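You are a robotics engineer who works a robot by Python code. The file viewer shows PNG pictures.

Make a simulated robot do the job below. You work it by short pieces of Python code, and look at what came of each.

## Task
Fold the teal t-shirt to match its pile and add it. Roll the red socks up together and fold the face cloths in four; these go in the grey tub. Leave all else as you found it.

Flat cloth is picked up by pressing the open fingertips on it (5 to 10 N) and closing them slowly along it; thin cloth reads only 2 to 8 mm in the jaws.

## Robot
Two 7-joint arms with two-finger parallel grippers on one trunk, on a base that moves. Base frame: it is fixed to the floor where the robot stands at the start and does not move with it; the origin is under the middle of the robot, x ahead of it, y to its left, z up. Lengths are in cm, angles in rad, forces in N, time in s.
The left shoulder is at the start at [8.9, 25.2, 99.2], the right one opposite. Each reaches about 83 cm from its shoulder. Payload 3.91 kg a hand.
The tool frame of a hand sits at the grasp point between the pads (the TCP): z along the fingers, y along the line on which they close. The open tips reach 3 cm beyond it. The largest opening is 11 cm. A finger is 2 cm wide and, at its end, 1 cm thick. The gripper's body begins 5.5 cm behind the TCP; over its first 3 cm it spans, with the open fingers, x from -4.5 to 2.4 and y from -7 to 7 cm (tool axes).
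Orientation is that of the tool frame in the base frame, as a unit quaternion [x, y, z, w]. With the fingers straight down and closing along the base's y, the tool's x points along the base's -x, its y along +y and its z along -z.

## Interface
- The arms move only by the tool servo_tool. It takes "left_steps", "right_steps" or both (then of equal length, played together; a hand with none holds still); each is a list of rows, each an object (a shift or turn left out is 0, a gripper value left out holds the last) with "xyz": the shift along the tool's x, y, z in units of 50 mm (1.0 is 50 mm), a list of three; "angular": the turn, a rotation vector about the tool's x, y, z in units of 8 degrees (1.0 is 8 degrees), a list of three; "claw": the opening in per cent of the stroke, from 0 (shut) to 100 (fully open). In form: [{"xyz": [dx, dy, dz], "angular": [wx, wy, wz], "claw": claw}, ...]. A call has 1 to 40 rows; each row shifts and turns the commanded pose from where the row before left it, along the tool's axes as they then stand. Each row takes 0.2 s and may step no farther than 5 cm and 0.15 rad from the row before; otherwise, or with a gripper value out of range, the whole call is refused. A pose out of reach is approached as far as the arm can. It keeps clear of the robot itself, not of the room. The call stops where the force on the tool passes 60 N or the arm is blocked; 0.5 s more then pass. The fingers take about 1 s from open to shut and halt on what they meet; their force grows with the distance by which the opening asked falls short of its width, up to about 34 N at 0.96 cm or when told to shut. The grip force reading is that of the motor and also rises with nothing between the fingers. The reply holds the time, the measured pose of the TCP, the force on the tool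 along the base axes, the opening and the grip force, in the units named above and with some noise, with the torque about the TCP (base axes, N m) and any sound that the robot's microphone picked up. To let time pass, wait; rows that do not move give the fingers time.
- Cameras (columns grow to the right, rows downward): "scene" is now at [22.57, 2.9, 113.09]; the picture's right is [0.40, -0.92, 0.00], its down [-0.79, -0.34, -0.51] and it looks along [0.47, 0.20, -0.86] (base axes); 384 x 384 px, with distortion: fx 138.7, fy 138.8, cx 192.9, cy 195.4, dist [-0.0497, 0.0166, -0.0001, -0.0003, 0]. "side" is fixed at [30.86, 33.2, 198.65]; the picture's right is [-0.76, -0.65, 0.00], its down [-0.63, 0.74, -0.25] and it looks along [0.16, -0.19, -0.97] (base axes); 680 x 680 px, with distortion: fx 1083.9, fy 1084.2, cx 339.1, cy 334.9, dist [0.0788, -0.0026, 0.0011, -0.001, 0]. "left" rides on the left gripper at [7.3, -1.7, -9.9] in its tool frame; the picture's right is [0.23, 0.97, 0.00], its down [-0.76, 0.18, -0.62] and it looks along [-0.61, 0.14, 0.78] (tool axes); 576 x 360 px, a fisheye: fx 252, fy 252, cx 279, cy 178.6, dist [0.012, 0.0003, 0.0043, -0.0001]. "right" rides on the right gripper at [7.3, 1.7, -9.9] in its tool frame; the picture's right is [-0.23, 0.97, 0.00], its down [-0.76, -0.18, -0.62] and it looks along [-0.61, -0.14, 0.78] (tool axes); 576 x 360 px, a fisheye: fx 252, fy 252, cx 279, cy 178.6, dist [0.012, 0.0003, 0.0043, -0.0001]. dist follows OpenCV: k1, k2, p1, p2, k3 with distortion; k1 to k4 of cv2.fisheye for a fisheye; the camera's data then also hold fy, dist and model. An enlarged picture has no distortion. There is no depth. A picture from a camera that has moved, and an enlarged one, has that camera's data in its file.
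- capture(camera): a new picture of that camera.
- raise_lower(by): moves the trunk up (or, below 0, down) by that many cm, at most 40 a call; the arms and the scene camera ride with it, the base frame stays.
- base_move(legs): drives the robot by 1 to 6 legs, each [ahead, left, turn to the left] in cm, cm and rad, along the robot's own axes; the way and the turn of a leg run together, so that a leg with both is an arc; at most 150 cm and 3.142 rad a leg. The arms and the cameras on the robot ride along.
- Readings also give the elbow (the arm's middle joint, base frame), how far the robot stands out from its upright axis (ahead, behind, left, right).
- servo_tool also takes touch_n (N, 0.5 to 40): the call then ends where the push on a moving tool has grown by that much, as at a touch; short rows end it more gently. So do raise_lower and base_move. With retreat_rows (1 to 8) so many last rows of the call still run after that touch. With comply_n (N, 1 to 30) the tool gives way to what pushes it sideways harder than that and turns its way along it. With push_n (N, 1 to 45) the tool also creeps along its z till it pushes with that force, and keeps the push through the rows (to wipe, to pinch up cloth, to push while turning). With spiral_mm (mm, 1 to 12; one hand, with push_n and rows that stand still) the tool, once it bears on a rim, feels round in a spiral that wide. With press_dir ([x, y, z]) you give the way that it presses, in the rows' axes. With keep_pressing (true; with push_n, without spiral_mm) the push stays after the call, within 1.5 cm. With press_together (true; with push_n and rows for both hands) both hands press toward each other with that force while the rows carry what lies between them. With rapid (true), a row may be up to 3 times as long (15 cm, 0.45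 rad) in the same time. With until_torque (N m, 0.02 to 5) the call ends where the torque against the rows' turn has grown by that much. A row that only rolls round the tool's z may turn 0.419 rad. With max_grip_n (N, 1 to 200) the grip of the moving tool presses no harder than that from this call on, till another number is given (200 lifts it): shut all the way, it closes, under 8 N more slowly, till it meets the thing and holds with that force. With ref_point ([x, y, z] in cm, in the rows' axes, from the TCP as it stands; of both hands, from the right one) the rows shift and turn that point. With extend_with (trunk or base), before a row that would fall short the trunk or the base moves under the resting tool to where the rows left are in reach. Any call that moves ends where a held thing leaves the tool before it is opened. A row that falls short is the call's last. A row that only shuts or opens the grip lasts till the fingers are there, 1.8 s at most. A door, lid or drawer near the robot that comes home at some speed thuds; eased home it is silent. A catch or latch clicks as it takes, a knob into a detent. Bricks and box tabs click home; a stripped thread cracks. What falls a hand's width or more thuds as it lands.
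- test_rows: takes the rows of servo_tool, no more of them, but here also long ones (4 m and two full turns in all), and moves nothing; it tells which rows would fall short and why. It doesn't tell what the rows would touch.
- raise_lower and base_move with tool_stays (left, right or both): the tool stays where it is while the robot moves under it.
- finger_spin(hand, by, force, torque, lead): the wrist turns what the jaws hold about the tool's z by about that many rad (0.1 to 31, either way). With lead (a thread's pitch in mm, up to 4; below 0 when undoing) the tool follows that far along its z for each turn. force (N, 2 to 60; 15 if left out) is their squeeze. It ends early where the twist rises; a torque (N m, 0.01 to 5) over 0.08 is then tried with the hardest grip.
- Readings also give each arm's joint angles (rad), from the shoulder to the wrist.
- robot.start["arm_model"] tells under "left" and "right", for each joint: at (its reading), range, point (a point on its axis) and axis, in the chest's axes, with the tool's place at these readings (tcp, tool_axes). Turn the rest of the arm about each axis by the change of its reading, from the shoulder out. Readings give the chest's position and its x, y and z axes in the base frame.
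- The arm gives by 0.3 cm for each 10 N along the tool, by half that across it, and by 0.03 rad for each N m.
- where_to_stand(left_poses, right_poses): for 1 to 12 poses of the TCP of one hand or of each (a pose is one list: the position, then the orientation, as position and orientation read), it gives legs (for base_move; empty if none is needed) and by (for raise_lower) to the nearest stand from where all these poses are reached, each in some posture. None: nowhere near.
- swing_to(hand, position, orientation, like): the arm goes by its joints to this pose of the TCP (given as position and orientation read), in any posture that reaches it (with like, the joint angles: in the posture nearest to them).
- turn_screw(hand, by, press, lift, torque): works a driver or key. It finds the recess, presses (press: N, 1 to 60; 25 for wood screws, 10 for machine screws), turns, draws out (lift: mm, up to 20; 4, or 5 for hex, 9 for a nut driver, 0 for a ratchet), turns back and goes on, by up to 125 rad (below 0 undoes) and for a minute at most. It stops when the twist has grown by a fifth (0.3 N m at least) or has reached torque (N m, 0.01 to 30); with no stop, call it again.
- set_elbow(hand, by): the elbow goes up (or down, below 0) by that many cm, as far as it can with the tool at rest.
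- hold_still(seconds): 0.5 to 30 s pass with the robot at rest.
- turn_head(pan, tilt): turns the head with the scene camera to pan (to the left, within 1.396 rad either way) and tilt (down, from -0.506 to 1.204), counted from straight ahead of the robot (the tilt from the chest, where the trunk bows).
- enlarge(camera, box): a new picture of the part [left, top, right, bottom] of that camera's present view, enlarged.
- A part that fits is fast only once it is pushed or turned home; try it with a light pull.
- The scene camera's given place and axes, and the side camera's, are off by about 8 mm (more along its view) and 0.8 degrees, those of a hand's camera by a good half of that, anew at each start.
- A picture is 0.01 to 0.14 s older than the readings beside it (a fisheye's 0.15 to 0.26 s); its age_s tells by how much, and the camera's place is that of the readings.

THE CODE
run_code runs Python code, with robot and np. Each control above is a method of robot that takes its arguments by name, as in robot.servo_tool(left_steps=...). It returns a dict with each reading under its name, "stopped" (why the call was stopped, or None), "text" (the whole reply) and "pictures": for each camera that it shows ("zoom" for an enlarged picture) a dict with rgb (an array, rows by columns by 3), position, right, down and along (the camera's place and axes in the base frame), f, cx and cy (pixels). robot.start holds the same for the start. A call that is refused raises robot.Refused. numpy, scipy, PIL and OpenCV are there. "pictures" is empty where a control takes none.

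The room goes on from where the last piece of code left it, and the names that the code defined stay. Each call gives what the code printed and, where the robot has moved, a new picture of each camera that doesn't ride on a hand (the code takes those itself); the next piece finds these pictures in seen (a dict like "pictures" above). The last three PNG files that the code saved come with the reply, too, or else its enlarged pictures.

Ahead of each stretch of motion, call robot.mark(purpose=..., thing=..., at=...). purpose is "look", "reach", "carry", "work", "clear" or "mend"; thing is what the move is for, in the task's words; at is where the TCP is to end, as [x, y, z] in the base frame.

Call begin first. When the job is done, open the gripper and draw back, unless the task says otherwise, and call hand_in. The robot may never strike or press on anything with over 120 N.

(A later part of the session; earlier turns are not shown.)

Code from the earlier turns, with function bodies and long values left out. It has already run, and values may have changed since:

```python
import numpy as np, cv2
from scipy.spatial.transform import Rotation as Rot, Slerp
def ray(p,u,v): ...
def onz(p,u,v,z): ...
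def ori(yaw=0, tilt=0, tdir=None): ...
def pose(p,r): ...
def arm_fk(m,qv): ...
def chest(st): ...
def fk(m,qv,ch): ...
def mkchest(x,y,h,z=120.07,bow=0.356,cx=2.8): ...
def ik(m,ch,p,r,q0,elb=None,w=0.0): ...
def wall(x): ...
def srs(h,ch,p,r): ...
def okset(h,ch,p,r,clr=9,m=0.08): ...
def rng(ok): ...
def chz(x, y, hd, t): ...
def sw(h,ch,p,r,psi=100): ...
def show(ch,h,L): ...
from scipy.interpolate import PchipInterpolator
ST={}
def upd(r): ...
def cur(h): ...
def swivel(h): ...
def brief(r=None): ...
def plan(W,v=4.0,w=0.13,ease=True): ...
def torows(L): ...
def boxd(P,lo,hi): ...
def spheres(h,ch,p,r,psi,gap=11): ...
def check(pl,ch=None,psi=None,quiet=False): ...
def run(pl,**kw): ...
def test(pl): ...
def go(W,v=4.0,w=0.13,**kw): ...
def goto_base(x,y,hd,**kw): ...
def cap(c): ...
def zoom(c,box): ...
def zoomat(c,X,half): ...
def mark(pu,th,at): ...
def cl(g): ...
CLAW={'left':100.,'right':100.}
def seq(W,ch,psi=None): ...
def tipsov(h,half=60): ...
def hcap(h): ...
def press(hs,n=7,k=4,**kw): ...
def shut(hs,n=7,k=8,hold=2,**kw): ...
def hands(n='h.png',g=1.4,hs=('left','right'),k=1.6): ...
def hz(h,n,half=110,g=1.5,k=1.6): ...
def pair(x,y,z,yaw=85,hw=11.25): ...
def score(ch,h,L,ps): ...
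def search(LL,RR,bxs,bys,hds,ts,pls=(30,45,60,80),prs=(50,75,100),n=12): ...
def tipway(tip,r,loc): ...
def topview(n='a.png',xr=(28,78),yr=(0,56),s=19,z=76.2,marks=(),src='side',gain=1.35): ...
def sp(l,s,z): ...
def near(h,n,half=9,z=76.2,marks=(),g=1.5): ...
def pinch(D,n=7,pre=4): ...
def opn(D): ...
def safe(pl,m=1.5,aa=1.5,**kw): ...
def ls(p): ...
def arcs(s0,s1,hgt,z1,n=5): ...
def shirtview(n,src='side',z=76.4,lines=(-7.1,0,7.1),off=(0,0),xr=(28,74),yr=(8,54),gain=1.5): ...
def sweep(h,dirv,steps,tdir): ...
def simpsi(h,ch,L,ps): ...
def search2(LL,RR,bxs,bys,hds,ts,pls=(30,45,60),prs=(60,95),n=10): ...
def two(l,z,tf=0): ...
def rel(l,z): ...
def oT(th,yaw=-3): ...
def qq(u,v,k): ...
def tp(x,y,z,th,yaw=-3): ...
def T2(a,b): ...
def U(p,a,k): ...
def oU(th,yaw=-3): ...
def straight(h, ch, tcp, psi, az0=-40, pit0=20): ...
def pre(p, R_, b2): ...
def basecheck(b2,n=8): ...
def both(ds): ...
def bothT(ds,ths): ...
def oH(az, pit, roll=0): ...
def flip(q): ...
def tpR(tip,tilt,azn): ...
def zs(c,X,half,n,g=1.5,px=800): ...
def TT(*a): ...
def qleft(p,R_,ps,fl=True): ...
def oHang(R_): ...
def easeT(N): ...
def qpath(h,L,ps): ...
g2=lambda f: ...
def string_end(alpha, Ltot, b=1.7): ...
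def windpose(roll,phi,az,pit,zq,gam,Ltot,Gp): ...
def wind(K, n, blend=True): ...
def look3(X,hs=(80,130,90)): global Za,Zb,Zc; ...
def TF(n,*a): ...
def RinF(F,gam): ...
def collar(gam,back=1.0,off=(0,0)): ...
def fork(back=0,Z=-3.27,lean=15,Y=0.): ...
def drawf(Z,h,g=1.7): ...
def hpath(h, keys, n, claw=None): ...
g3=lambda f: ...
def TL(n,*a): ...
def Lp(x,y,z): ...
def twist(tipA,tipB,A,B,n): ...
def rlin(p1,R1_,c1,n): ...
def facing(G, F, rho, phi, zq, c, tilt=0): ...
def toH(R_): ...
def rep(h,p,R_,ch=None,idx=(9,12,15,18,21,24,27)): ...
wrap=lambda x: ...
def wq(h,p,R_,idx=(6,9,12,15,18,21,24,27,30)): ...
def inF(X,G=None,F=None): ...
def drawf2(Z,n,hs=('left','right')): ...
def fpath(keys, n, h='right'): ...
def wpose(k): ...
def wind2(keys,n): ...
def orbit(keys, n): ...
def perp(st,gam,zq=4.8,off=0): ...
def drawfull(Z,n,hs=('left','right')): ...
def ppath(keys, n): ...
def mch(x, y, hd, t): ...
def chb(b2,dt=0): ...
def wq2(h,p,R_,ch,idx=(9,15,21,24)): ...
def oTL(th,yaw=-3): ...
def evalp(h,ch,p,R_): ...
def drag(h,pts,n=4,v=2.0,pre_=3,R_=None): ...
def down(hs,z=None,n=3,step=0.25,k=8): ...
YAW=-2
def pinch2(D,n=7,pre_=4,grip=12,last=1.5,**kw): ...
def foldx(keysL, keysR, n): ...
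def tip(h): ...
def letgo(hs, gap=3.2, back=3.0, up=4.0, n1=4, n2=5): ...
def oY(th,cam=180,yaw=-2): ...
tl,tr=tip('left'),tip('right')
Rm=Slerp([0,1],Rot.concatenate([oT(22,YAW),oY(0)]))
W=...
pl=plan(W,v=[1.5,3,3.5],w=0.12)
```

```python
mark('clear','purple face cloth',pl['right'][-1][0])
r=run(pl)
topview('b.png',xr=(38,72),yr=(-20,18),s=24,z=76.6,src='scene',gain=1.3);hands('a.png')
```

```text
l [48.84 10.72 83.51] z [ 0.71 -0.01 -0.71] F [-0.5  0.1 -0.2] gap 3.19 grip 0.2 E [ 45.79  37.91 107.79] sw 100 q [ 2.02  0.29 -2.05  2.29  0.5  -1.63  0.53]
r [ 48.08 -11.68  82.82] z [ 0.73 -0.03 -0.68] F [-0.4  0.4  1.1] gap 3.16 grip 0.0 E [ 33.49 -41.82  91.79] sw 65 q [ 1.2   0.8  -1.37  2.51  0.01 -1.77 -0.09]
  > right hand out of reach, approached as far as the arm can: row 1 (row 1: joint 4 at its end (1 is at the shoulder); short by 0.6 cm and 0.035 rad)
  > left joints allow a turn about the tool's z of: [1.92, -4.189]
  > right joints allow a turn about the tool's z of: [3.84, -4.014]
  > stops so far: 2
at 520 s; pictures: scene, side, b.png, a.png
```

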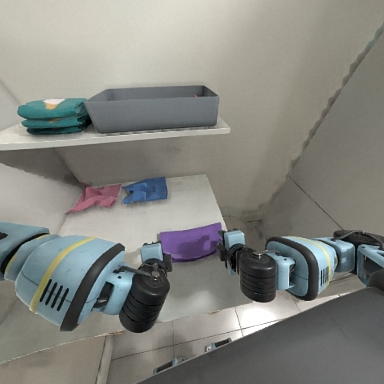

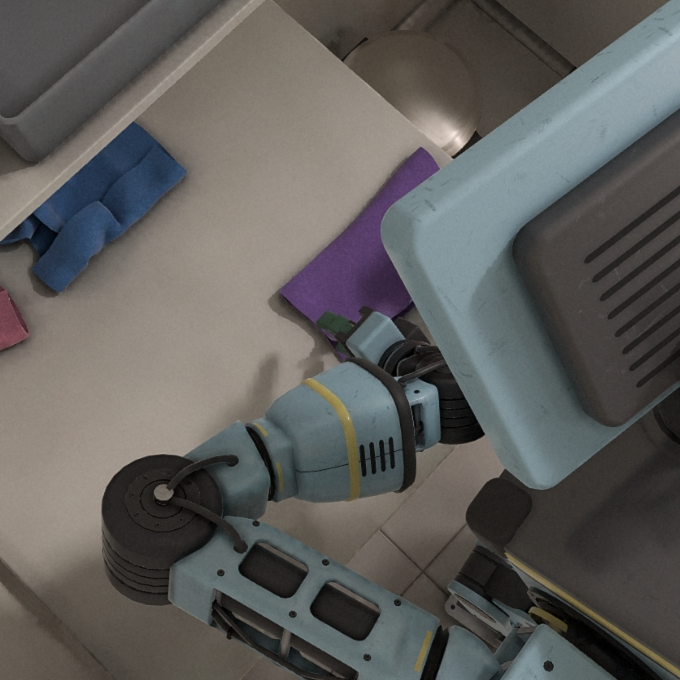

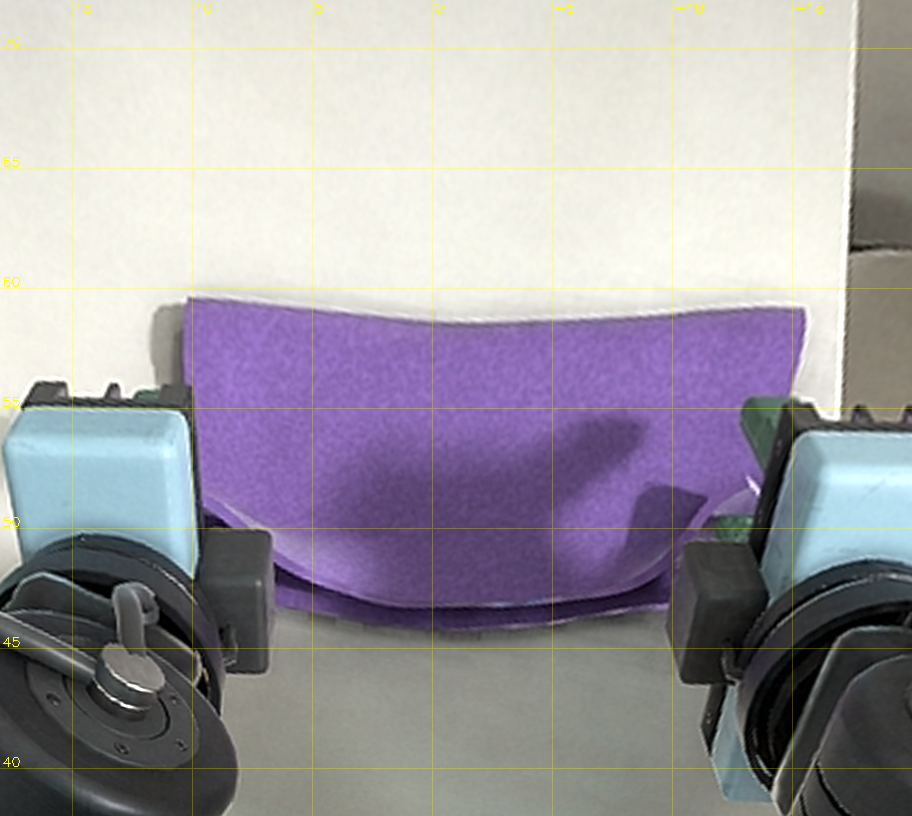

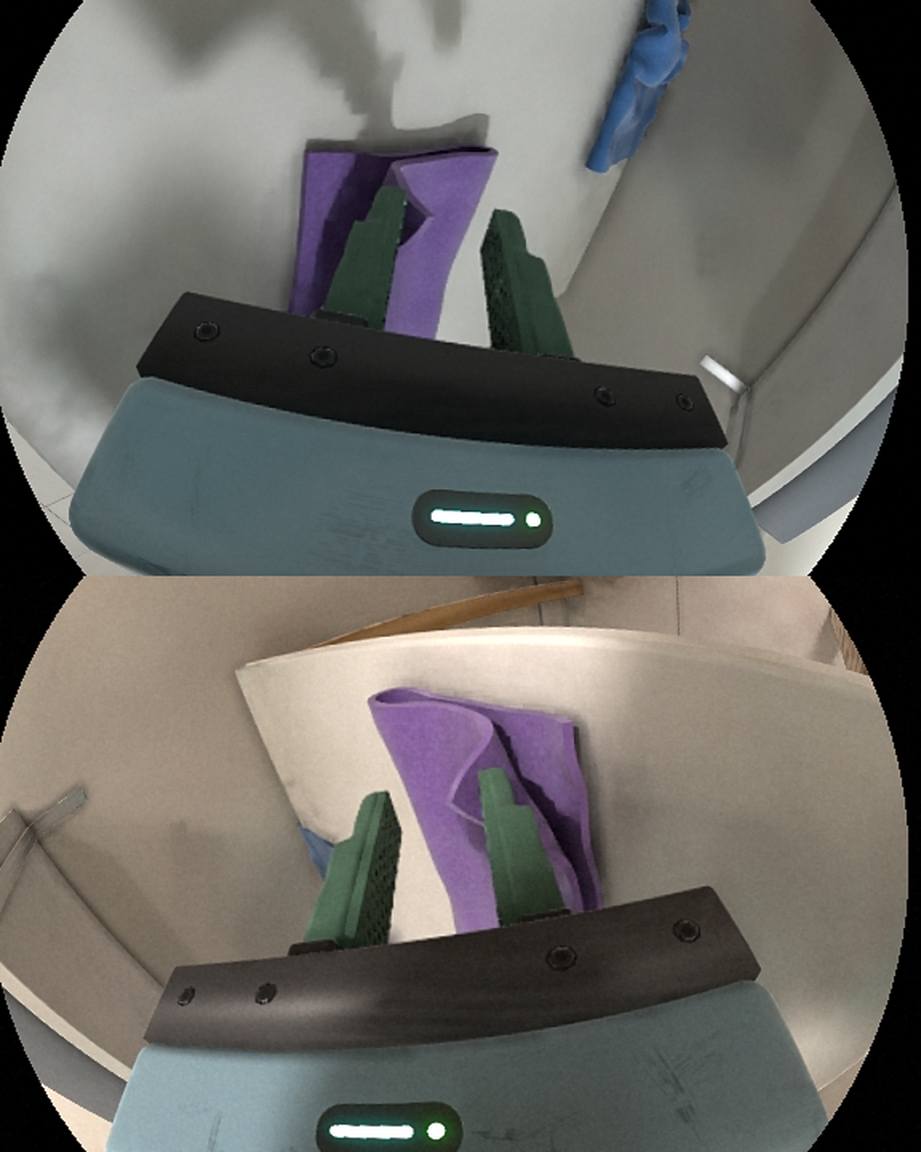

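```python
tl,tr=tip('left'),tip('right');pr_,Rr=cur('right');Wr=pr_-Rr.apply([0,0,19])
R1=oT(42,-16);Rm=Slerp([0,1],Rot.concatenate([oT(22,-16),oY(0)]))
W={'left':[(tl+[0.3,2.3,0.6]-oTL(34,YAW).apply([0,0,3]),oTL(34,YAW),None),((57,15,87),oTL(18,YAW),None),((64,19,88),oTL(14,YAW),cl(4))],
   'right':[(Wr+[1.4,0.3,1.2]+R1.apply([0,0,19]),R1,None),((54,-13,87),Rm(0.2),None),((54,-5,87.5),Rm(0.6),cl(4))]}
print(W['right'][0][0]+R1.apply([0,0,3]),tr)
pl=plan(W,v=[1.5,3,3.5],w=0.12)
if safe(pl,m=1,aa=1.5):
    mark('clear','purple face cloth',pl['right'][-1][0])
    r=run(pl)
    topview('b.png',xr=(38,72),yr=(-20,18),s=24,z=76.6,src='scene',gain=1.3);hands('a.png')
```

```text
[ 49.72 -14.9   80.6 ] [ 50.28 -11.76  80.78]
left rows 14 margin (np.float64(0.21), 2, array([ 2.04,  0.4 , -1.97,  2.3 ,  0.64, -1.53,  0.41])) out of reach [] {'lwall': (4.2, 'elbow', 14)}
right rows 14 margin (np.float64(-0.0), 1, array([ 1.18,  0.8 , -1.34,  2.51,  0.03, -1.81, -0.07])) out of reach [] {}
arm-arm (np.float64(10.2), 'wrist', 'wrist', 0)
l [63.98 18.91 88.  ] z [ 0.24 -0.01 -0.97] F [-0.5  0.1  0.1] gap 3.19 grip 0.0 E [ 43.3   44.72 113.01] sw 100 q [ 2.17  0.51 -1.83  1.68  1.4  -1.24 -0.44]
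r [54.08 -5.06 87.45] z [ 0.16  0.05 -0.99] F [-0.2  0.1  0.6] gap 3.16 grip 0.0 E [ 43.6  -34.89  98.71] sw 70 q [ 1.61  0.56 -1.19  2.05  1.11 -1.77 -1.  ]
  > left joints allow a turn about the tool's z of: [2.443, -3.491]
  > right joints allow a turn about the tool's z of: [4.014, -2.094]
  > stops so far: 2
at 523 s; pictures: scene, side, b.png, a.png
```

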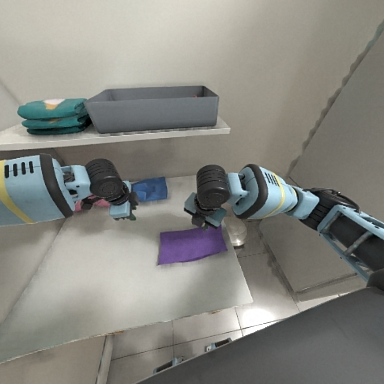

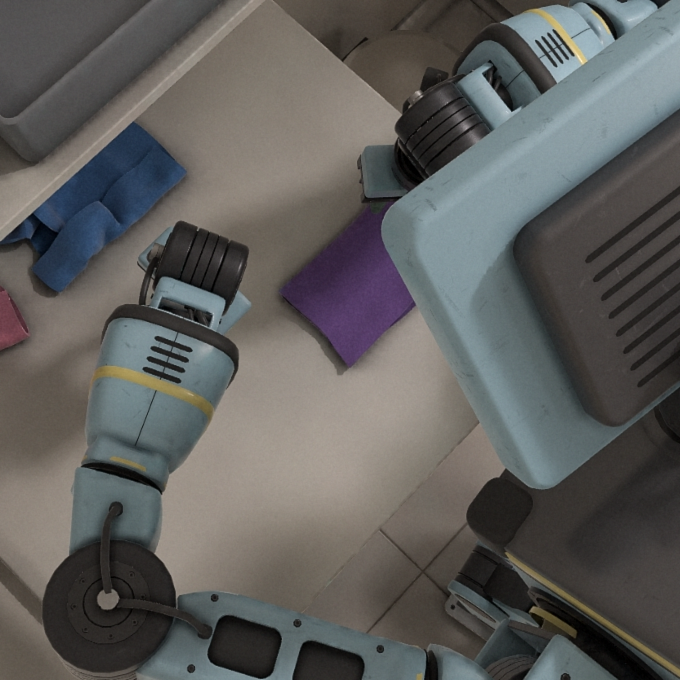

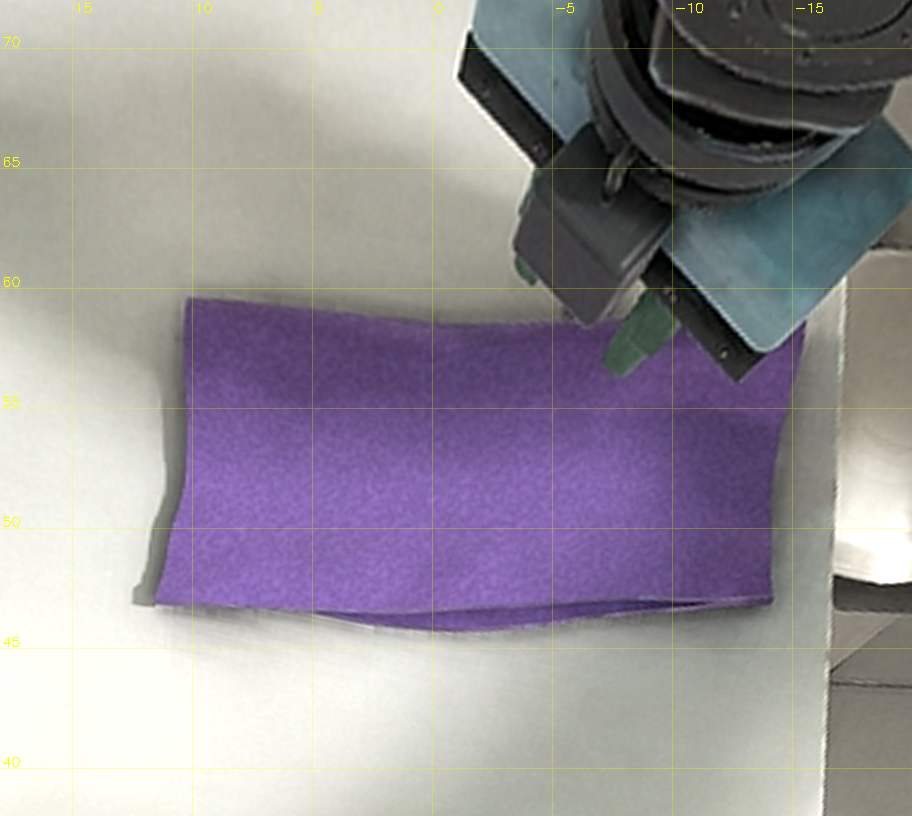

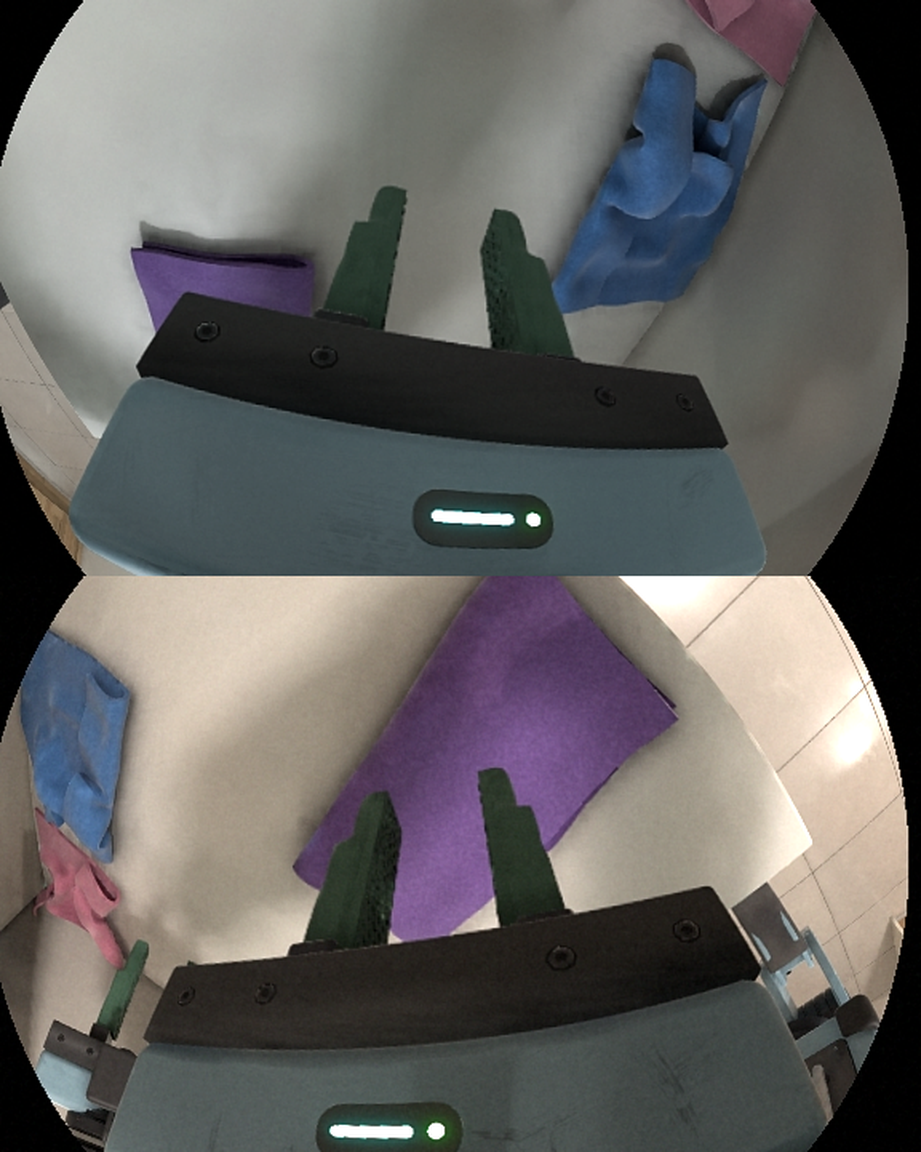

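```python
pl=plan({'right':[((52,5,84.5),oY(-4),cl(4)),((51.2,8.9,81),oY(-6),cl(4))]},v=[3.5,2],w=0.12)
if safe(pl,m=1,aa=1.0):
    mark('reach','purple face cloth',pl['right'][-1][0])
    r=run(pl);near('right','a.png',half=8,z=76.5)
```

```text
right rows 10 margin (np.float64(0.2), 7, array([ 1.7 ,  0.21, -1.37,  1.74,  1.22, -1.81, -1.61])) out of reach [] {}
arm-arm (np.float64(1.2), 'wrist', 'wrist', 10)
l [63.97 18.88 88.02] z [ 0.24 -0.01 -0.97] F [-0.5 -0.1  0.1] gap 3.19 grip 0.1 E [ 43.4   44.51 113.49] sw 105 q [ 2.19  0.51 -1.85  1.68  1.41 -1.22 -0.43]
r [51.19  8.82 80.94] z [-0.   -0.11 -0.99] F [-0.2  0.1  1. ] gap 3.16 grip 0.1 E [ 47.1  -19.69  99.  ] sw 75 q [ 1.7   0.1  -1.48  1.61  1.2  -1.74 -1.58]
  > right joints allow a turn about the tool's z of: [4.712, -1.396]
  > stops so far: 2
at 525 s; pictures: scene, side, a.png
```

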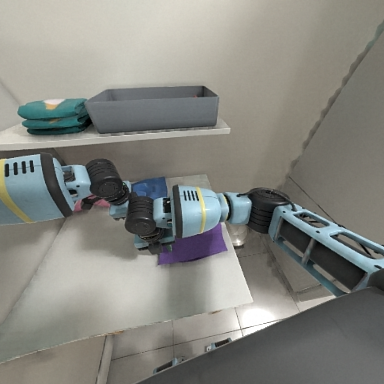

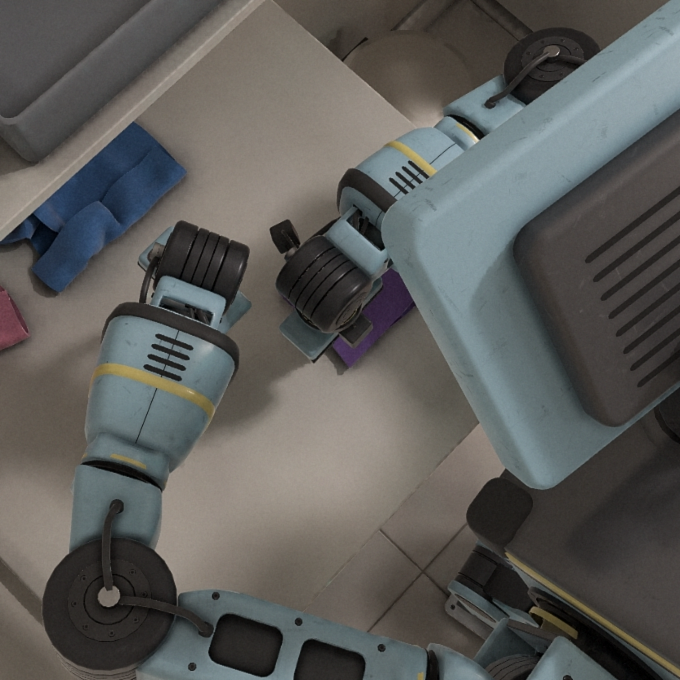

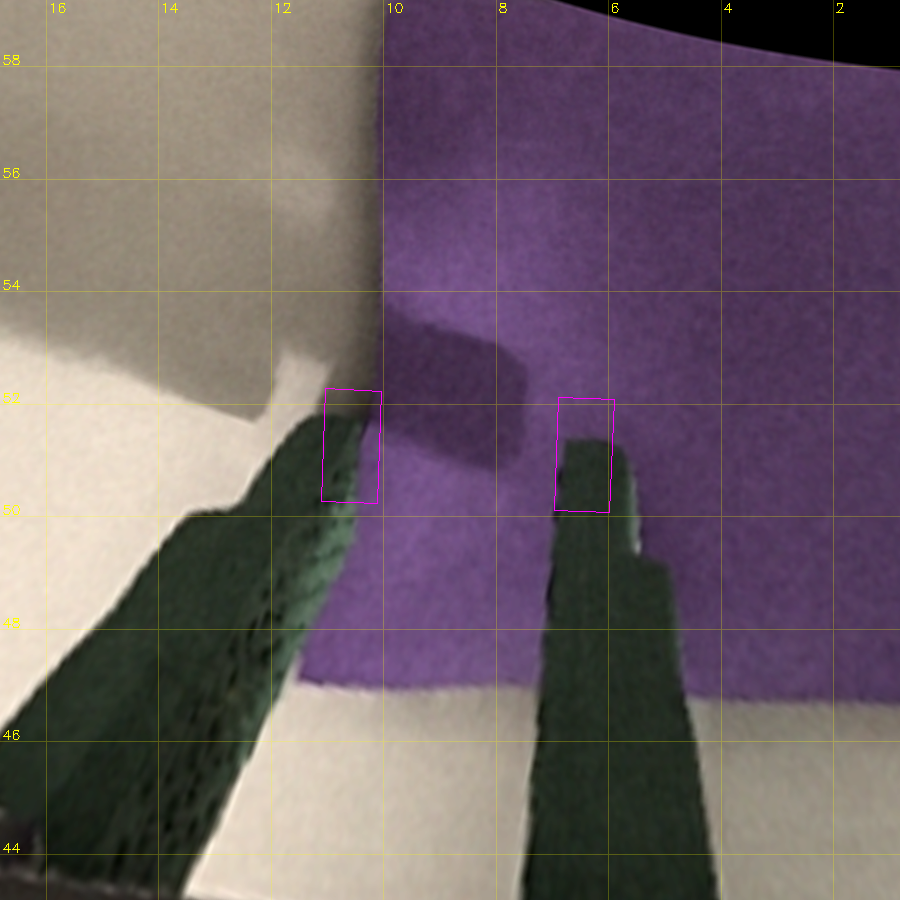

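```python
CLAW['right']=cl(ST['right_finger_gap']);CLAW['left']=cl(ST['left_finger_gap'])
mark('reach','purple face cloth',(51.3,9.1,79.3))
r=go({'right':[((51.3,9.1,80.2),oY(-6),cl(4.2)),((51.3,9.1,79.5),oY(-6),cl(4.2))]},v=0.6)
mark('work','purple face cloth',(51.3,7.5,79.3))
r=pinch2({'right':1},grip=24,last=2.0)
hz('right','a.png',half=110,k=1.3)
```

```text
l [63.96 18.89 88.02] z [ 0.24 -0.01 -0.97] F [-0.6  0.1  0. ] gap 3.19 grip 0.1 E [ 43.4   44.51 113.49] sw 105 q [ 2.19  0.51 -1.85  1.68  1.41 -1.22 -0.43]
r [51.31  9.13 79.49] z [-0.   -0.11 -0.99] F [-0.2  0.3  1.4] gap 4.16 grip 0.0 E [ 46.8  -19.4   98.38] sw 75 q [ 1.68  0.09 -1.5   1.58  1.18 -1.71 -1.6 ]
  > right joints allow a turn about the tool's z of: [4.712, -1.396]
  > stops so far: 2
l [63.93 18.89 88.03] z [ 0.25 -0.01 -0.97] F [-0.8  0.   0.1] gap 3.19 grip 0.1 E [ 43.4   44.51 113.49] sw 105 q [ 2.19  0.51 -1.85  1.68  1.41 -1.22 -0.43]
r [51.25  7.63 79.31] z [ 0.   -0.11 -0.99] F [-0.1  1.2  7.3] gap 1.05 grip 19.4 E [ 46.8  -20.91  98.21] sw 75 q [ 1.68  0.13 -1.5   1.63  1.17 -1.71 -1.59]
  > right joints allow a turn about the tool's z of: [4.712, -1.396]
  > stops so far: 2
at 529 s; pictures: scene, side, a.png
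```

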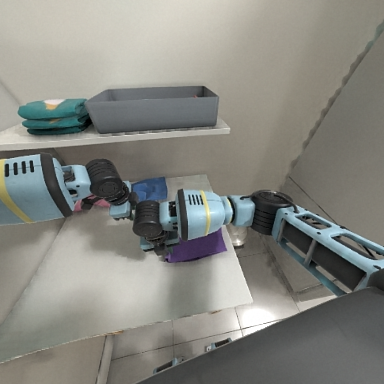

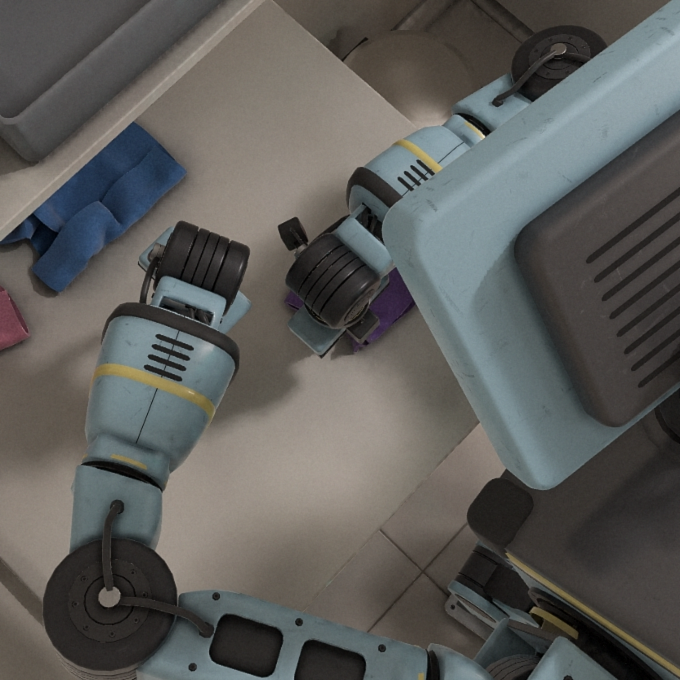

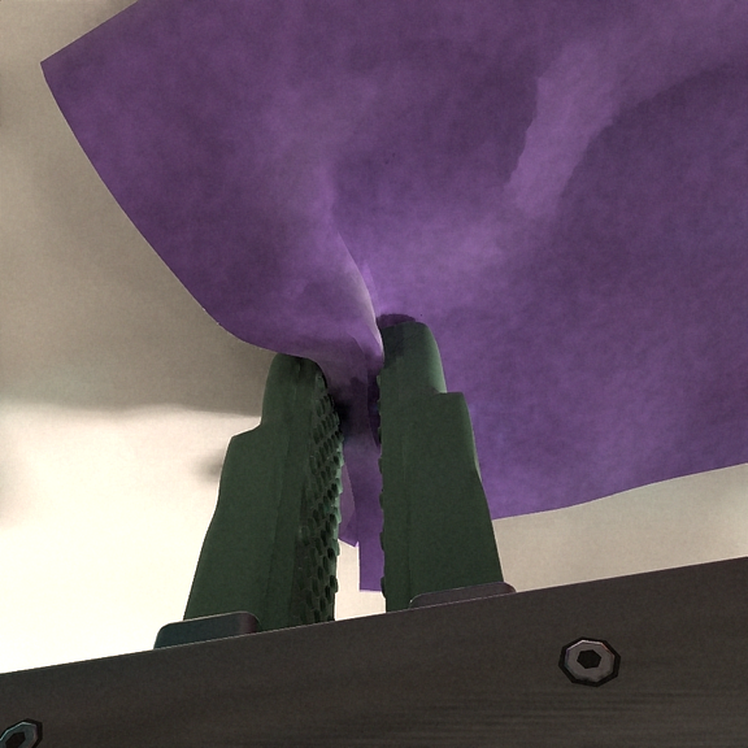

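```python
def foldy(K,n,h='right',cam=180):
    fs=easeT(n);A=PchipInterpolator([k[0] for k in K],np.array([k[1:] for k in K],float))(fs)
    L=[(a[:3]-oY(a[3],cam,YAW).apply([0,0,3]),oY(a[3],cam,YAW),CLAW[h]) for a in A];p,R_=cur(h);dp=p-L[0][0];dR=(R_*L[0][1].inv()).as_rotvec()
    L=[(a+dp*(1-f),Rot.from_rotvec(dR*(1-f))*b,c) for (a,b,c),f in zip(L,fs)]
    print(h,'start off',dp.round(1),'max step',round(max((x[1].inv()*y[1]).magnitude() for x,y in zip(L[:-1],L[1:])),3));return {h:L}
t0=tip('right')
pl=foldy([(0,*t0,-6),(0.2,51.2,6.3,79.3,0),(0.55,51.2,1.5,83,15),(1,51.1,-5.5,82,34)],14)
if safe(pl,m=1,aa=1.0):
    mark('work','purple face cloth',pl['right'][-1][0])
    r=run(pl)
    hands('a.png',hs=('left','right'));Zs=zs('scene',np.array([53,-3,78.]),40,'b.png',g=1.4)
```

```text
right start off [-0.  0. -0.] max step 0.061
right rows 14 margin (np.float64(0.32), 0, array([ 1.7 ,  0.14, -1.53,  1.63,  1.19, -1.69, -1.58])) out of reach [] {}
arm-arm (np.float64(1.7), 'body', 'wrist', 0)
l [63.97 18.9  88.01] z [ 0.24 -0.01 -0.97] F [-0.5  0.   0.1] gap 3.19 grip 0.1 E [ 43.4   44.51 113.49] sw 105 q [ 2.19  0.51 -1.85  1.68  1.41 -1.22 -0.43]
r [51.14 -7.21 84.15] z [ 0.01  0.56 -0.83] F [0.1 0.1 0.9] gap 0.92 grip 17.6 E [ 35.41 -44.39  97.51] sw 75 q [ 1.38  0.9  -1.1   2.11  1.41 -1.15 -2.02]
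  > right joints allow a turn about the tool's z of: [5.061, -0.873]
  > stops so far: 2
at 533 s; pictures: scene, side, a.png, b.png
```

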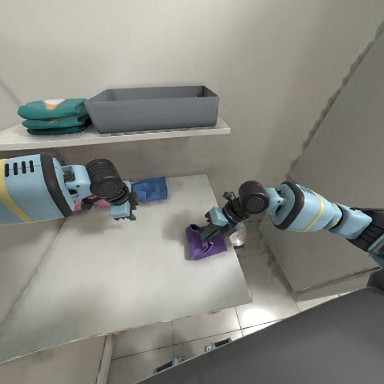

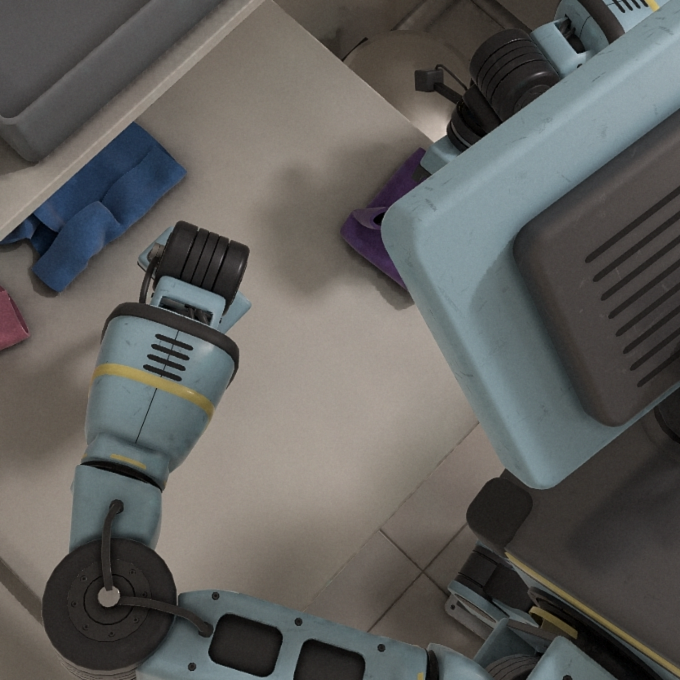

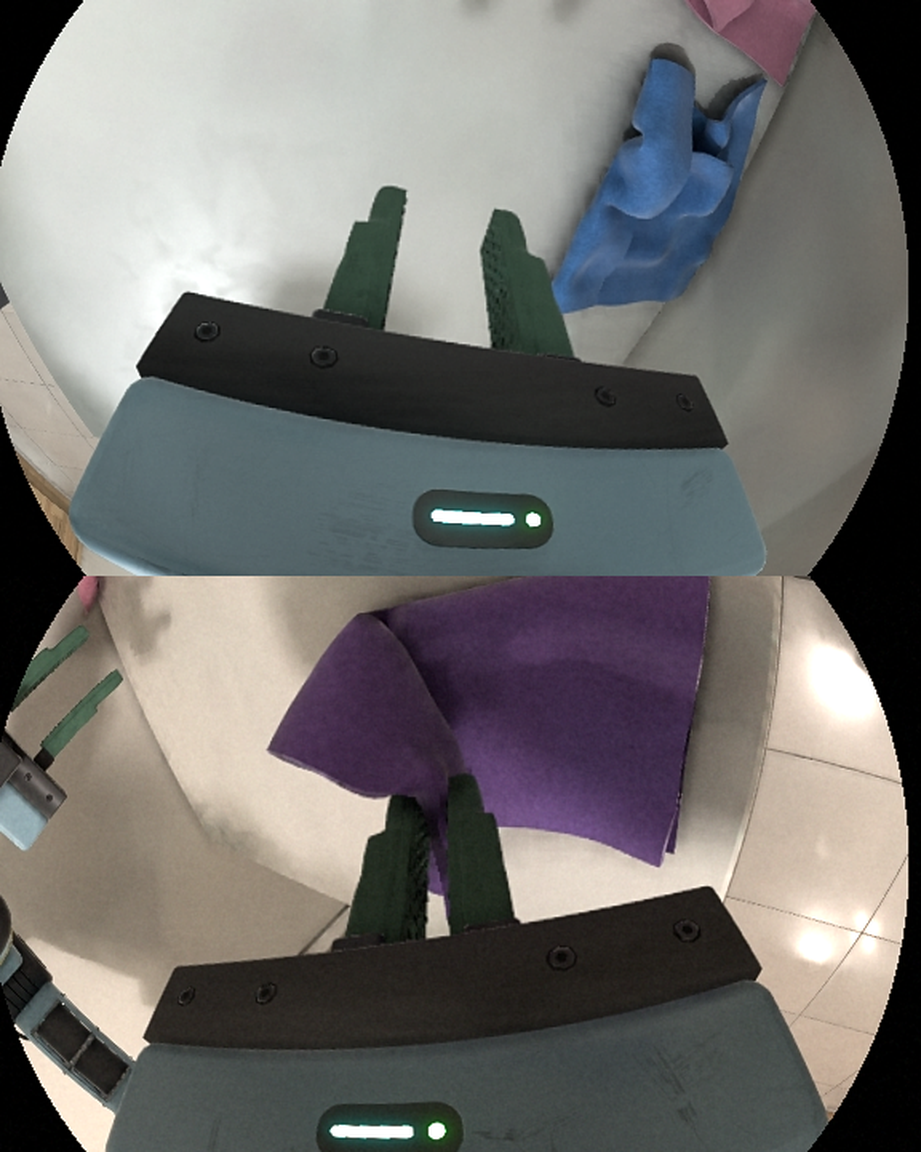

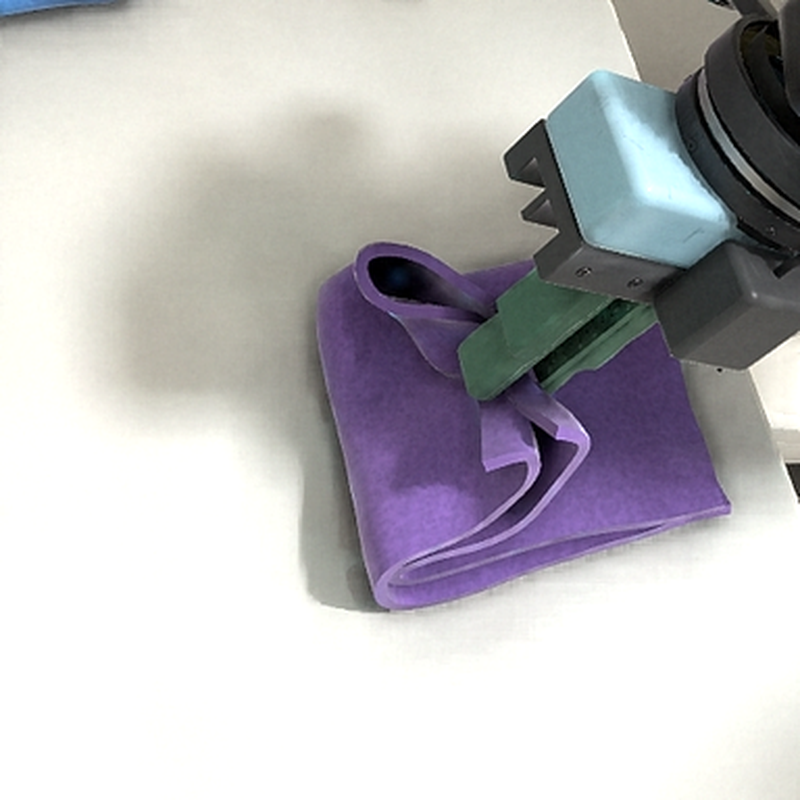

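```python
print(onz(hcap('right'),662/1.6,(866-576)/1.6,76.6),onz(hcap('right'),704/1.6,(650-576)/1.6,76.6))
t0=tip('right')
pl=foldy([(0,*t0,34),(0.6,51.1,-8.9,79.7,50),(1,51.1,-10.1,78.4,58)],8)
if safe(pl,m=0.3,aa=1.0):
    mark('work','purple face cloth',pl['right'][-1][0])
    r=run(pl)
    Zs=zs('scene',np.array([53,-7,78.]),32,'a.png',g=1.4)
    pl=letgo(['right'],gap=4.5,back=6.5,up=0.5,n1=4,n2=7);check(pl)
    mark('clear','purple face cloth',pl['right'][-1][0]);r=run(pl)
    Zs=zs('scene',np.array([53,-7,78.]),32,'b.png',g=1.4);hands('c.png',hs=('right',))
```

```text
[ 45.74 -12.9   76.6 ] [ 55.38 -14.23  76.6 ]
right start off [0. 0. 0.] max step 0.072
right rows 8 margin (np.float64(0.27), 8, array([ 0.89,  1.02, -0.76,  1.94,  1.88, -0.88, -2.73])) out of reach [] {'table': (4.6, 'body', 8)}
arm-arm (np.float64(20.6), 'body', 'body', 0)
l [63.97 18.89 88.02] z [ 0.24 -0.01 -0.97] F [-0.6 -0.2  0.1] gap 3.19 grip 0.0 E [ 43.4   44.51 113.49] sw 105 q [ 2.19  0.51 -1.85  1.68  1.41 -1.22 -0.43]
r [ 50.92 -12.66  80.01] z [ 0.03  0.85 -0.53] F [-0.2  0.2  1.3] gap 0.73 grip 18.9 E [ 27.61 -48.5   96.41] sw 80 q [ 1.03  1.08 -0.95  1.94  1.98 -0.79 -2.78]
  > right joints allow a turn about the tool's z of: [6.283, -0.175]
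  > stops so far: 2
right rows 11 margin (np.float64(0.23), 0, array([ 0.99,  1.07, -0.89,  1.94,  1.96, -0.81, -2.77])) out of reach [] {'table': (4.6, 'body', 0)}
arm-arm (np.float64(29.0), 'body', 'body', 4)
l [63.96 18.89 88.01] z [ 0.24 -0.01 -0.97] F [-0.4 -0.1  0.1] gap 3.19 grip 0.1 E [ 43.4   44.51 113.49] sw 105 q [ 2.19  0.51 -1.85  1.68  1.41 -1.22 -0.43]
r [ 50.71 -17.15  85.54] z [ 0.03  0.85 -0.53] F [-0.3  0.2  1.1] gap 4.46 grip 0.1 E [ 25.61 -51.2  100.99] sw 85 q [ 1.04  1.24 -0.86  2.    2.14 -0.86 -2.82]
  > right joints allow a turn about the tool's z of: [6.109, -0.175]
  > stops so far: 2
at 537 s; pictures: scene, side, a.png, b.png, c.png
```

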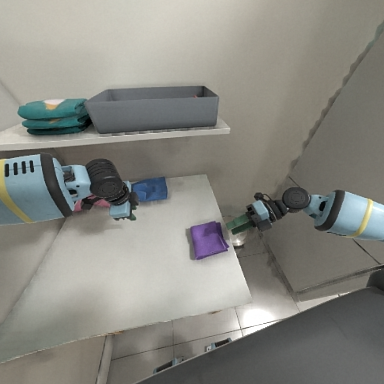

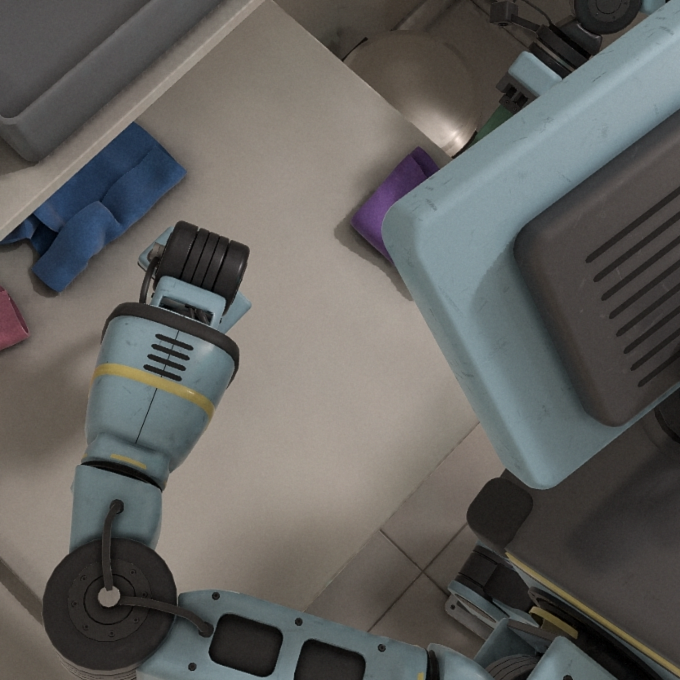

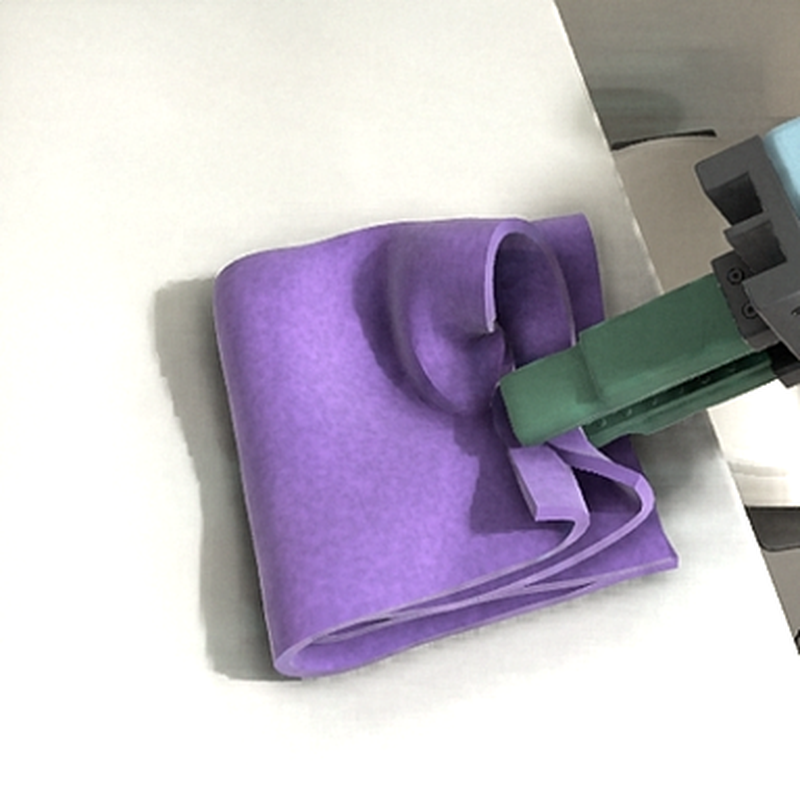

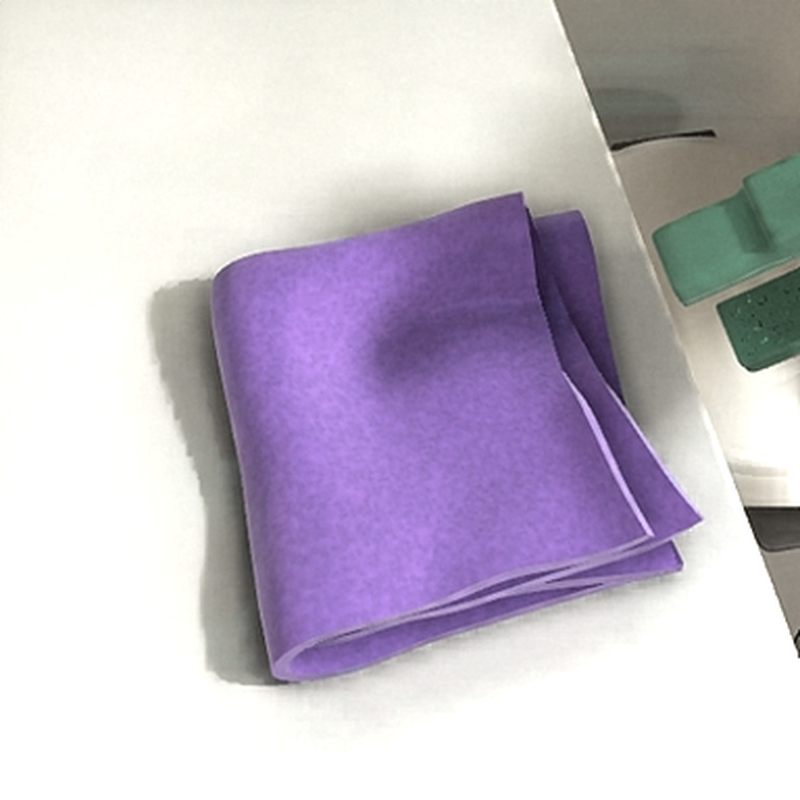

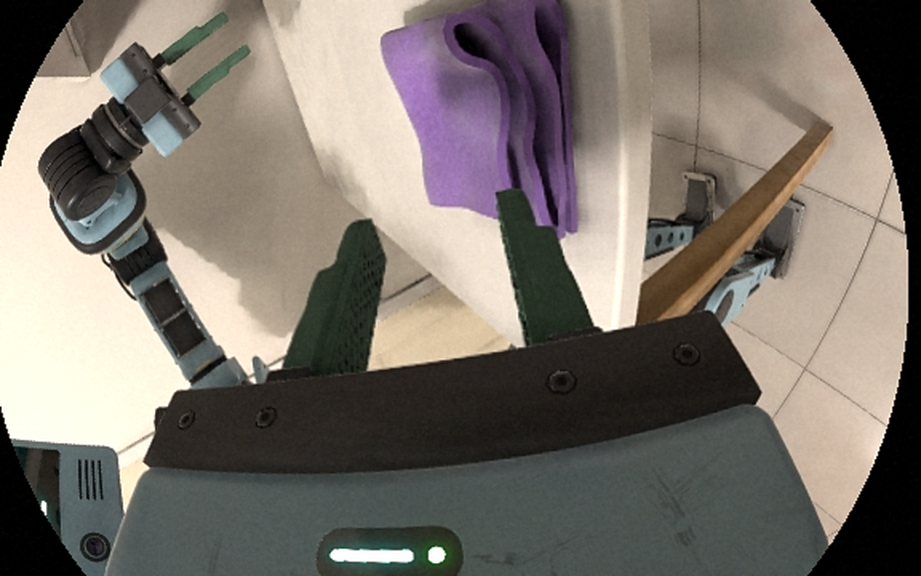

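```python
Zc=zs('right',np.array([53,-10,77.5]),85,'a.png',g=1.4)
topview('b.png',xr=(42,64),yr=(-19,3),s=40,z=77.0,src='scene',gain=1.3)
```

```text
at 537 s; pictures: a.png, b.png
```

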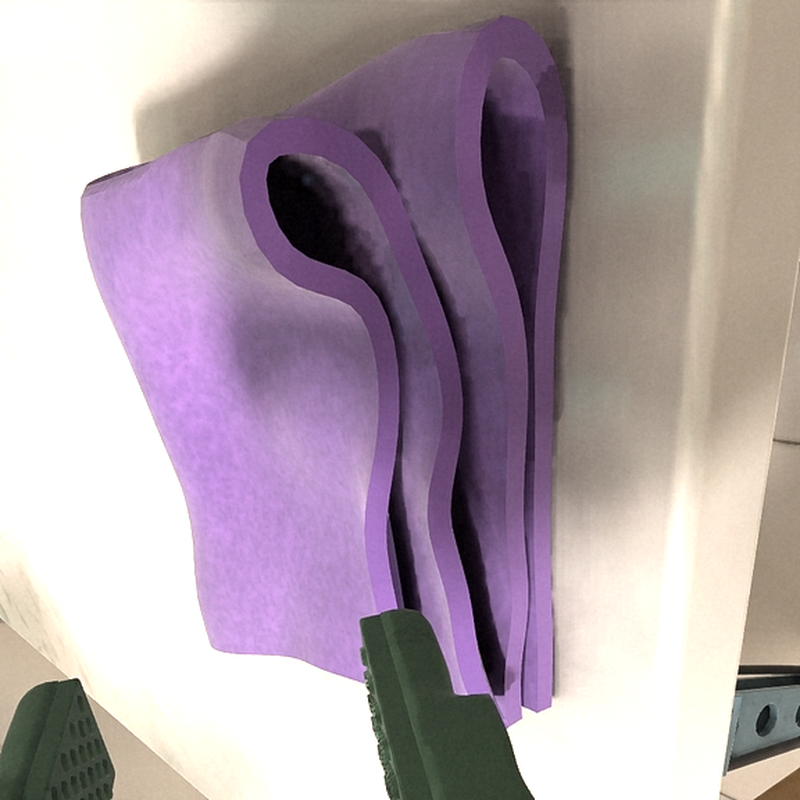

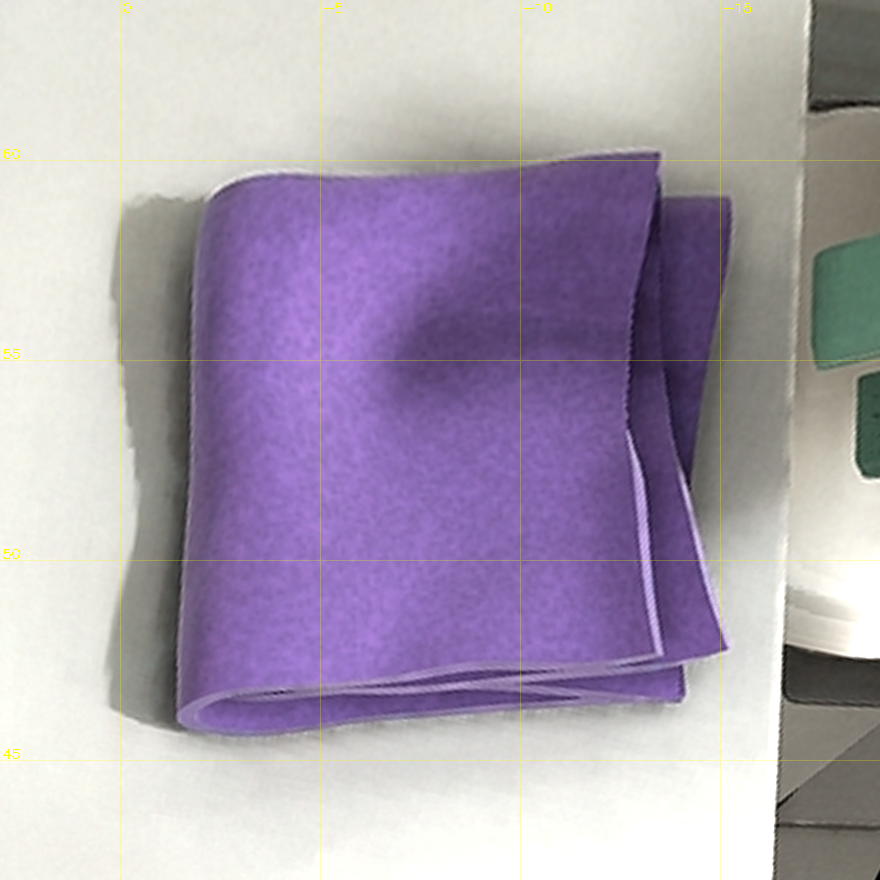

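```python
Zs=zs('scene',np.array([53,-7,78.]),32,'b.png',g=1.4)
TT((Zc,(262,130)),(Zs,(523,194)));TT((Zc,(490,22)),(Zs,(583,212)));TT((Zc,(85,190)),(Zs,(218,268)));TT((Zc,(545,708)),(Zs,(681,570)))
for uv in ((285,118),(245,180),(290,280),(365,320),(350,135),(503,17),(460,100),(565,120)):
    o,d=ray(Zc,uv[0]/Zc['k'],uv[1]/Zc['k']);print(uv,[(o+d*(y-o[1])/d[1]).round(1).tolist() for y in(-12.8,-15)])
```

```text
[ 58.1  -12.56  80.09] [0.06, 0.06]
[ 58.38 -15.05  77.89] [0.02, 0.02]
[58.22 -2.29 78.74] [0.06, 0.06]
[ 46.66 -14.05  76.62] [0.12, 0.12]
(285, 118) [[58.1, -12.8, 79.8], [58.0, -15.0, 81.2]]
(245, 180) [[57.5, -12.8, 80.7], [57.6, -15.0, 82.0]]
(290, 280) [[56.1, -12.8, 80.2], [56.4, -15.0, 81.6]]
(365, 320) [[55.2, -12.8, 78.9], [55.6, -15.0, 80.5]]
(350, 135) [[57.7, -12.8, 78.7], [57.7, -15.0, 80.3]]
(503, 17) [[58.5, -12.8, 75.4], [58.4, -15.0, 77.6]]
(460, 100) [[57.6, -12.8, 76.5], [57.7, -15.0, 78.4]]
(565, 120) [[56.9, -12.8, 74.2], [57.1, -15.0, 76.5]]
at 537 s; pictures: b.png
```

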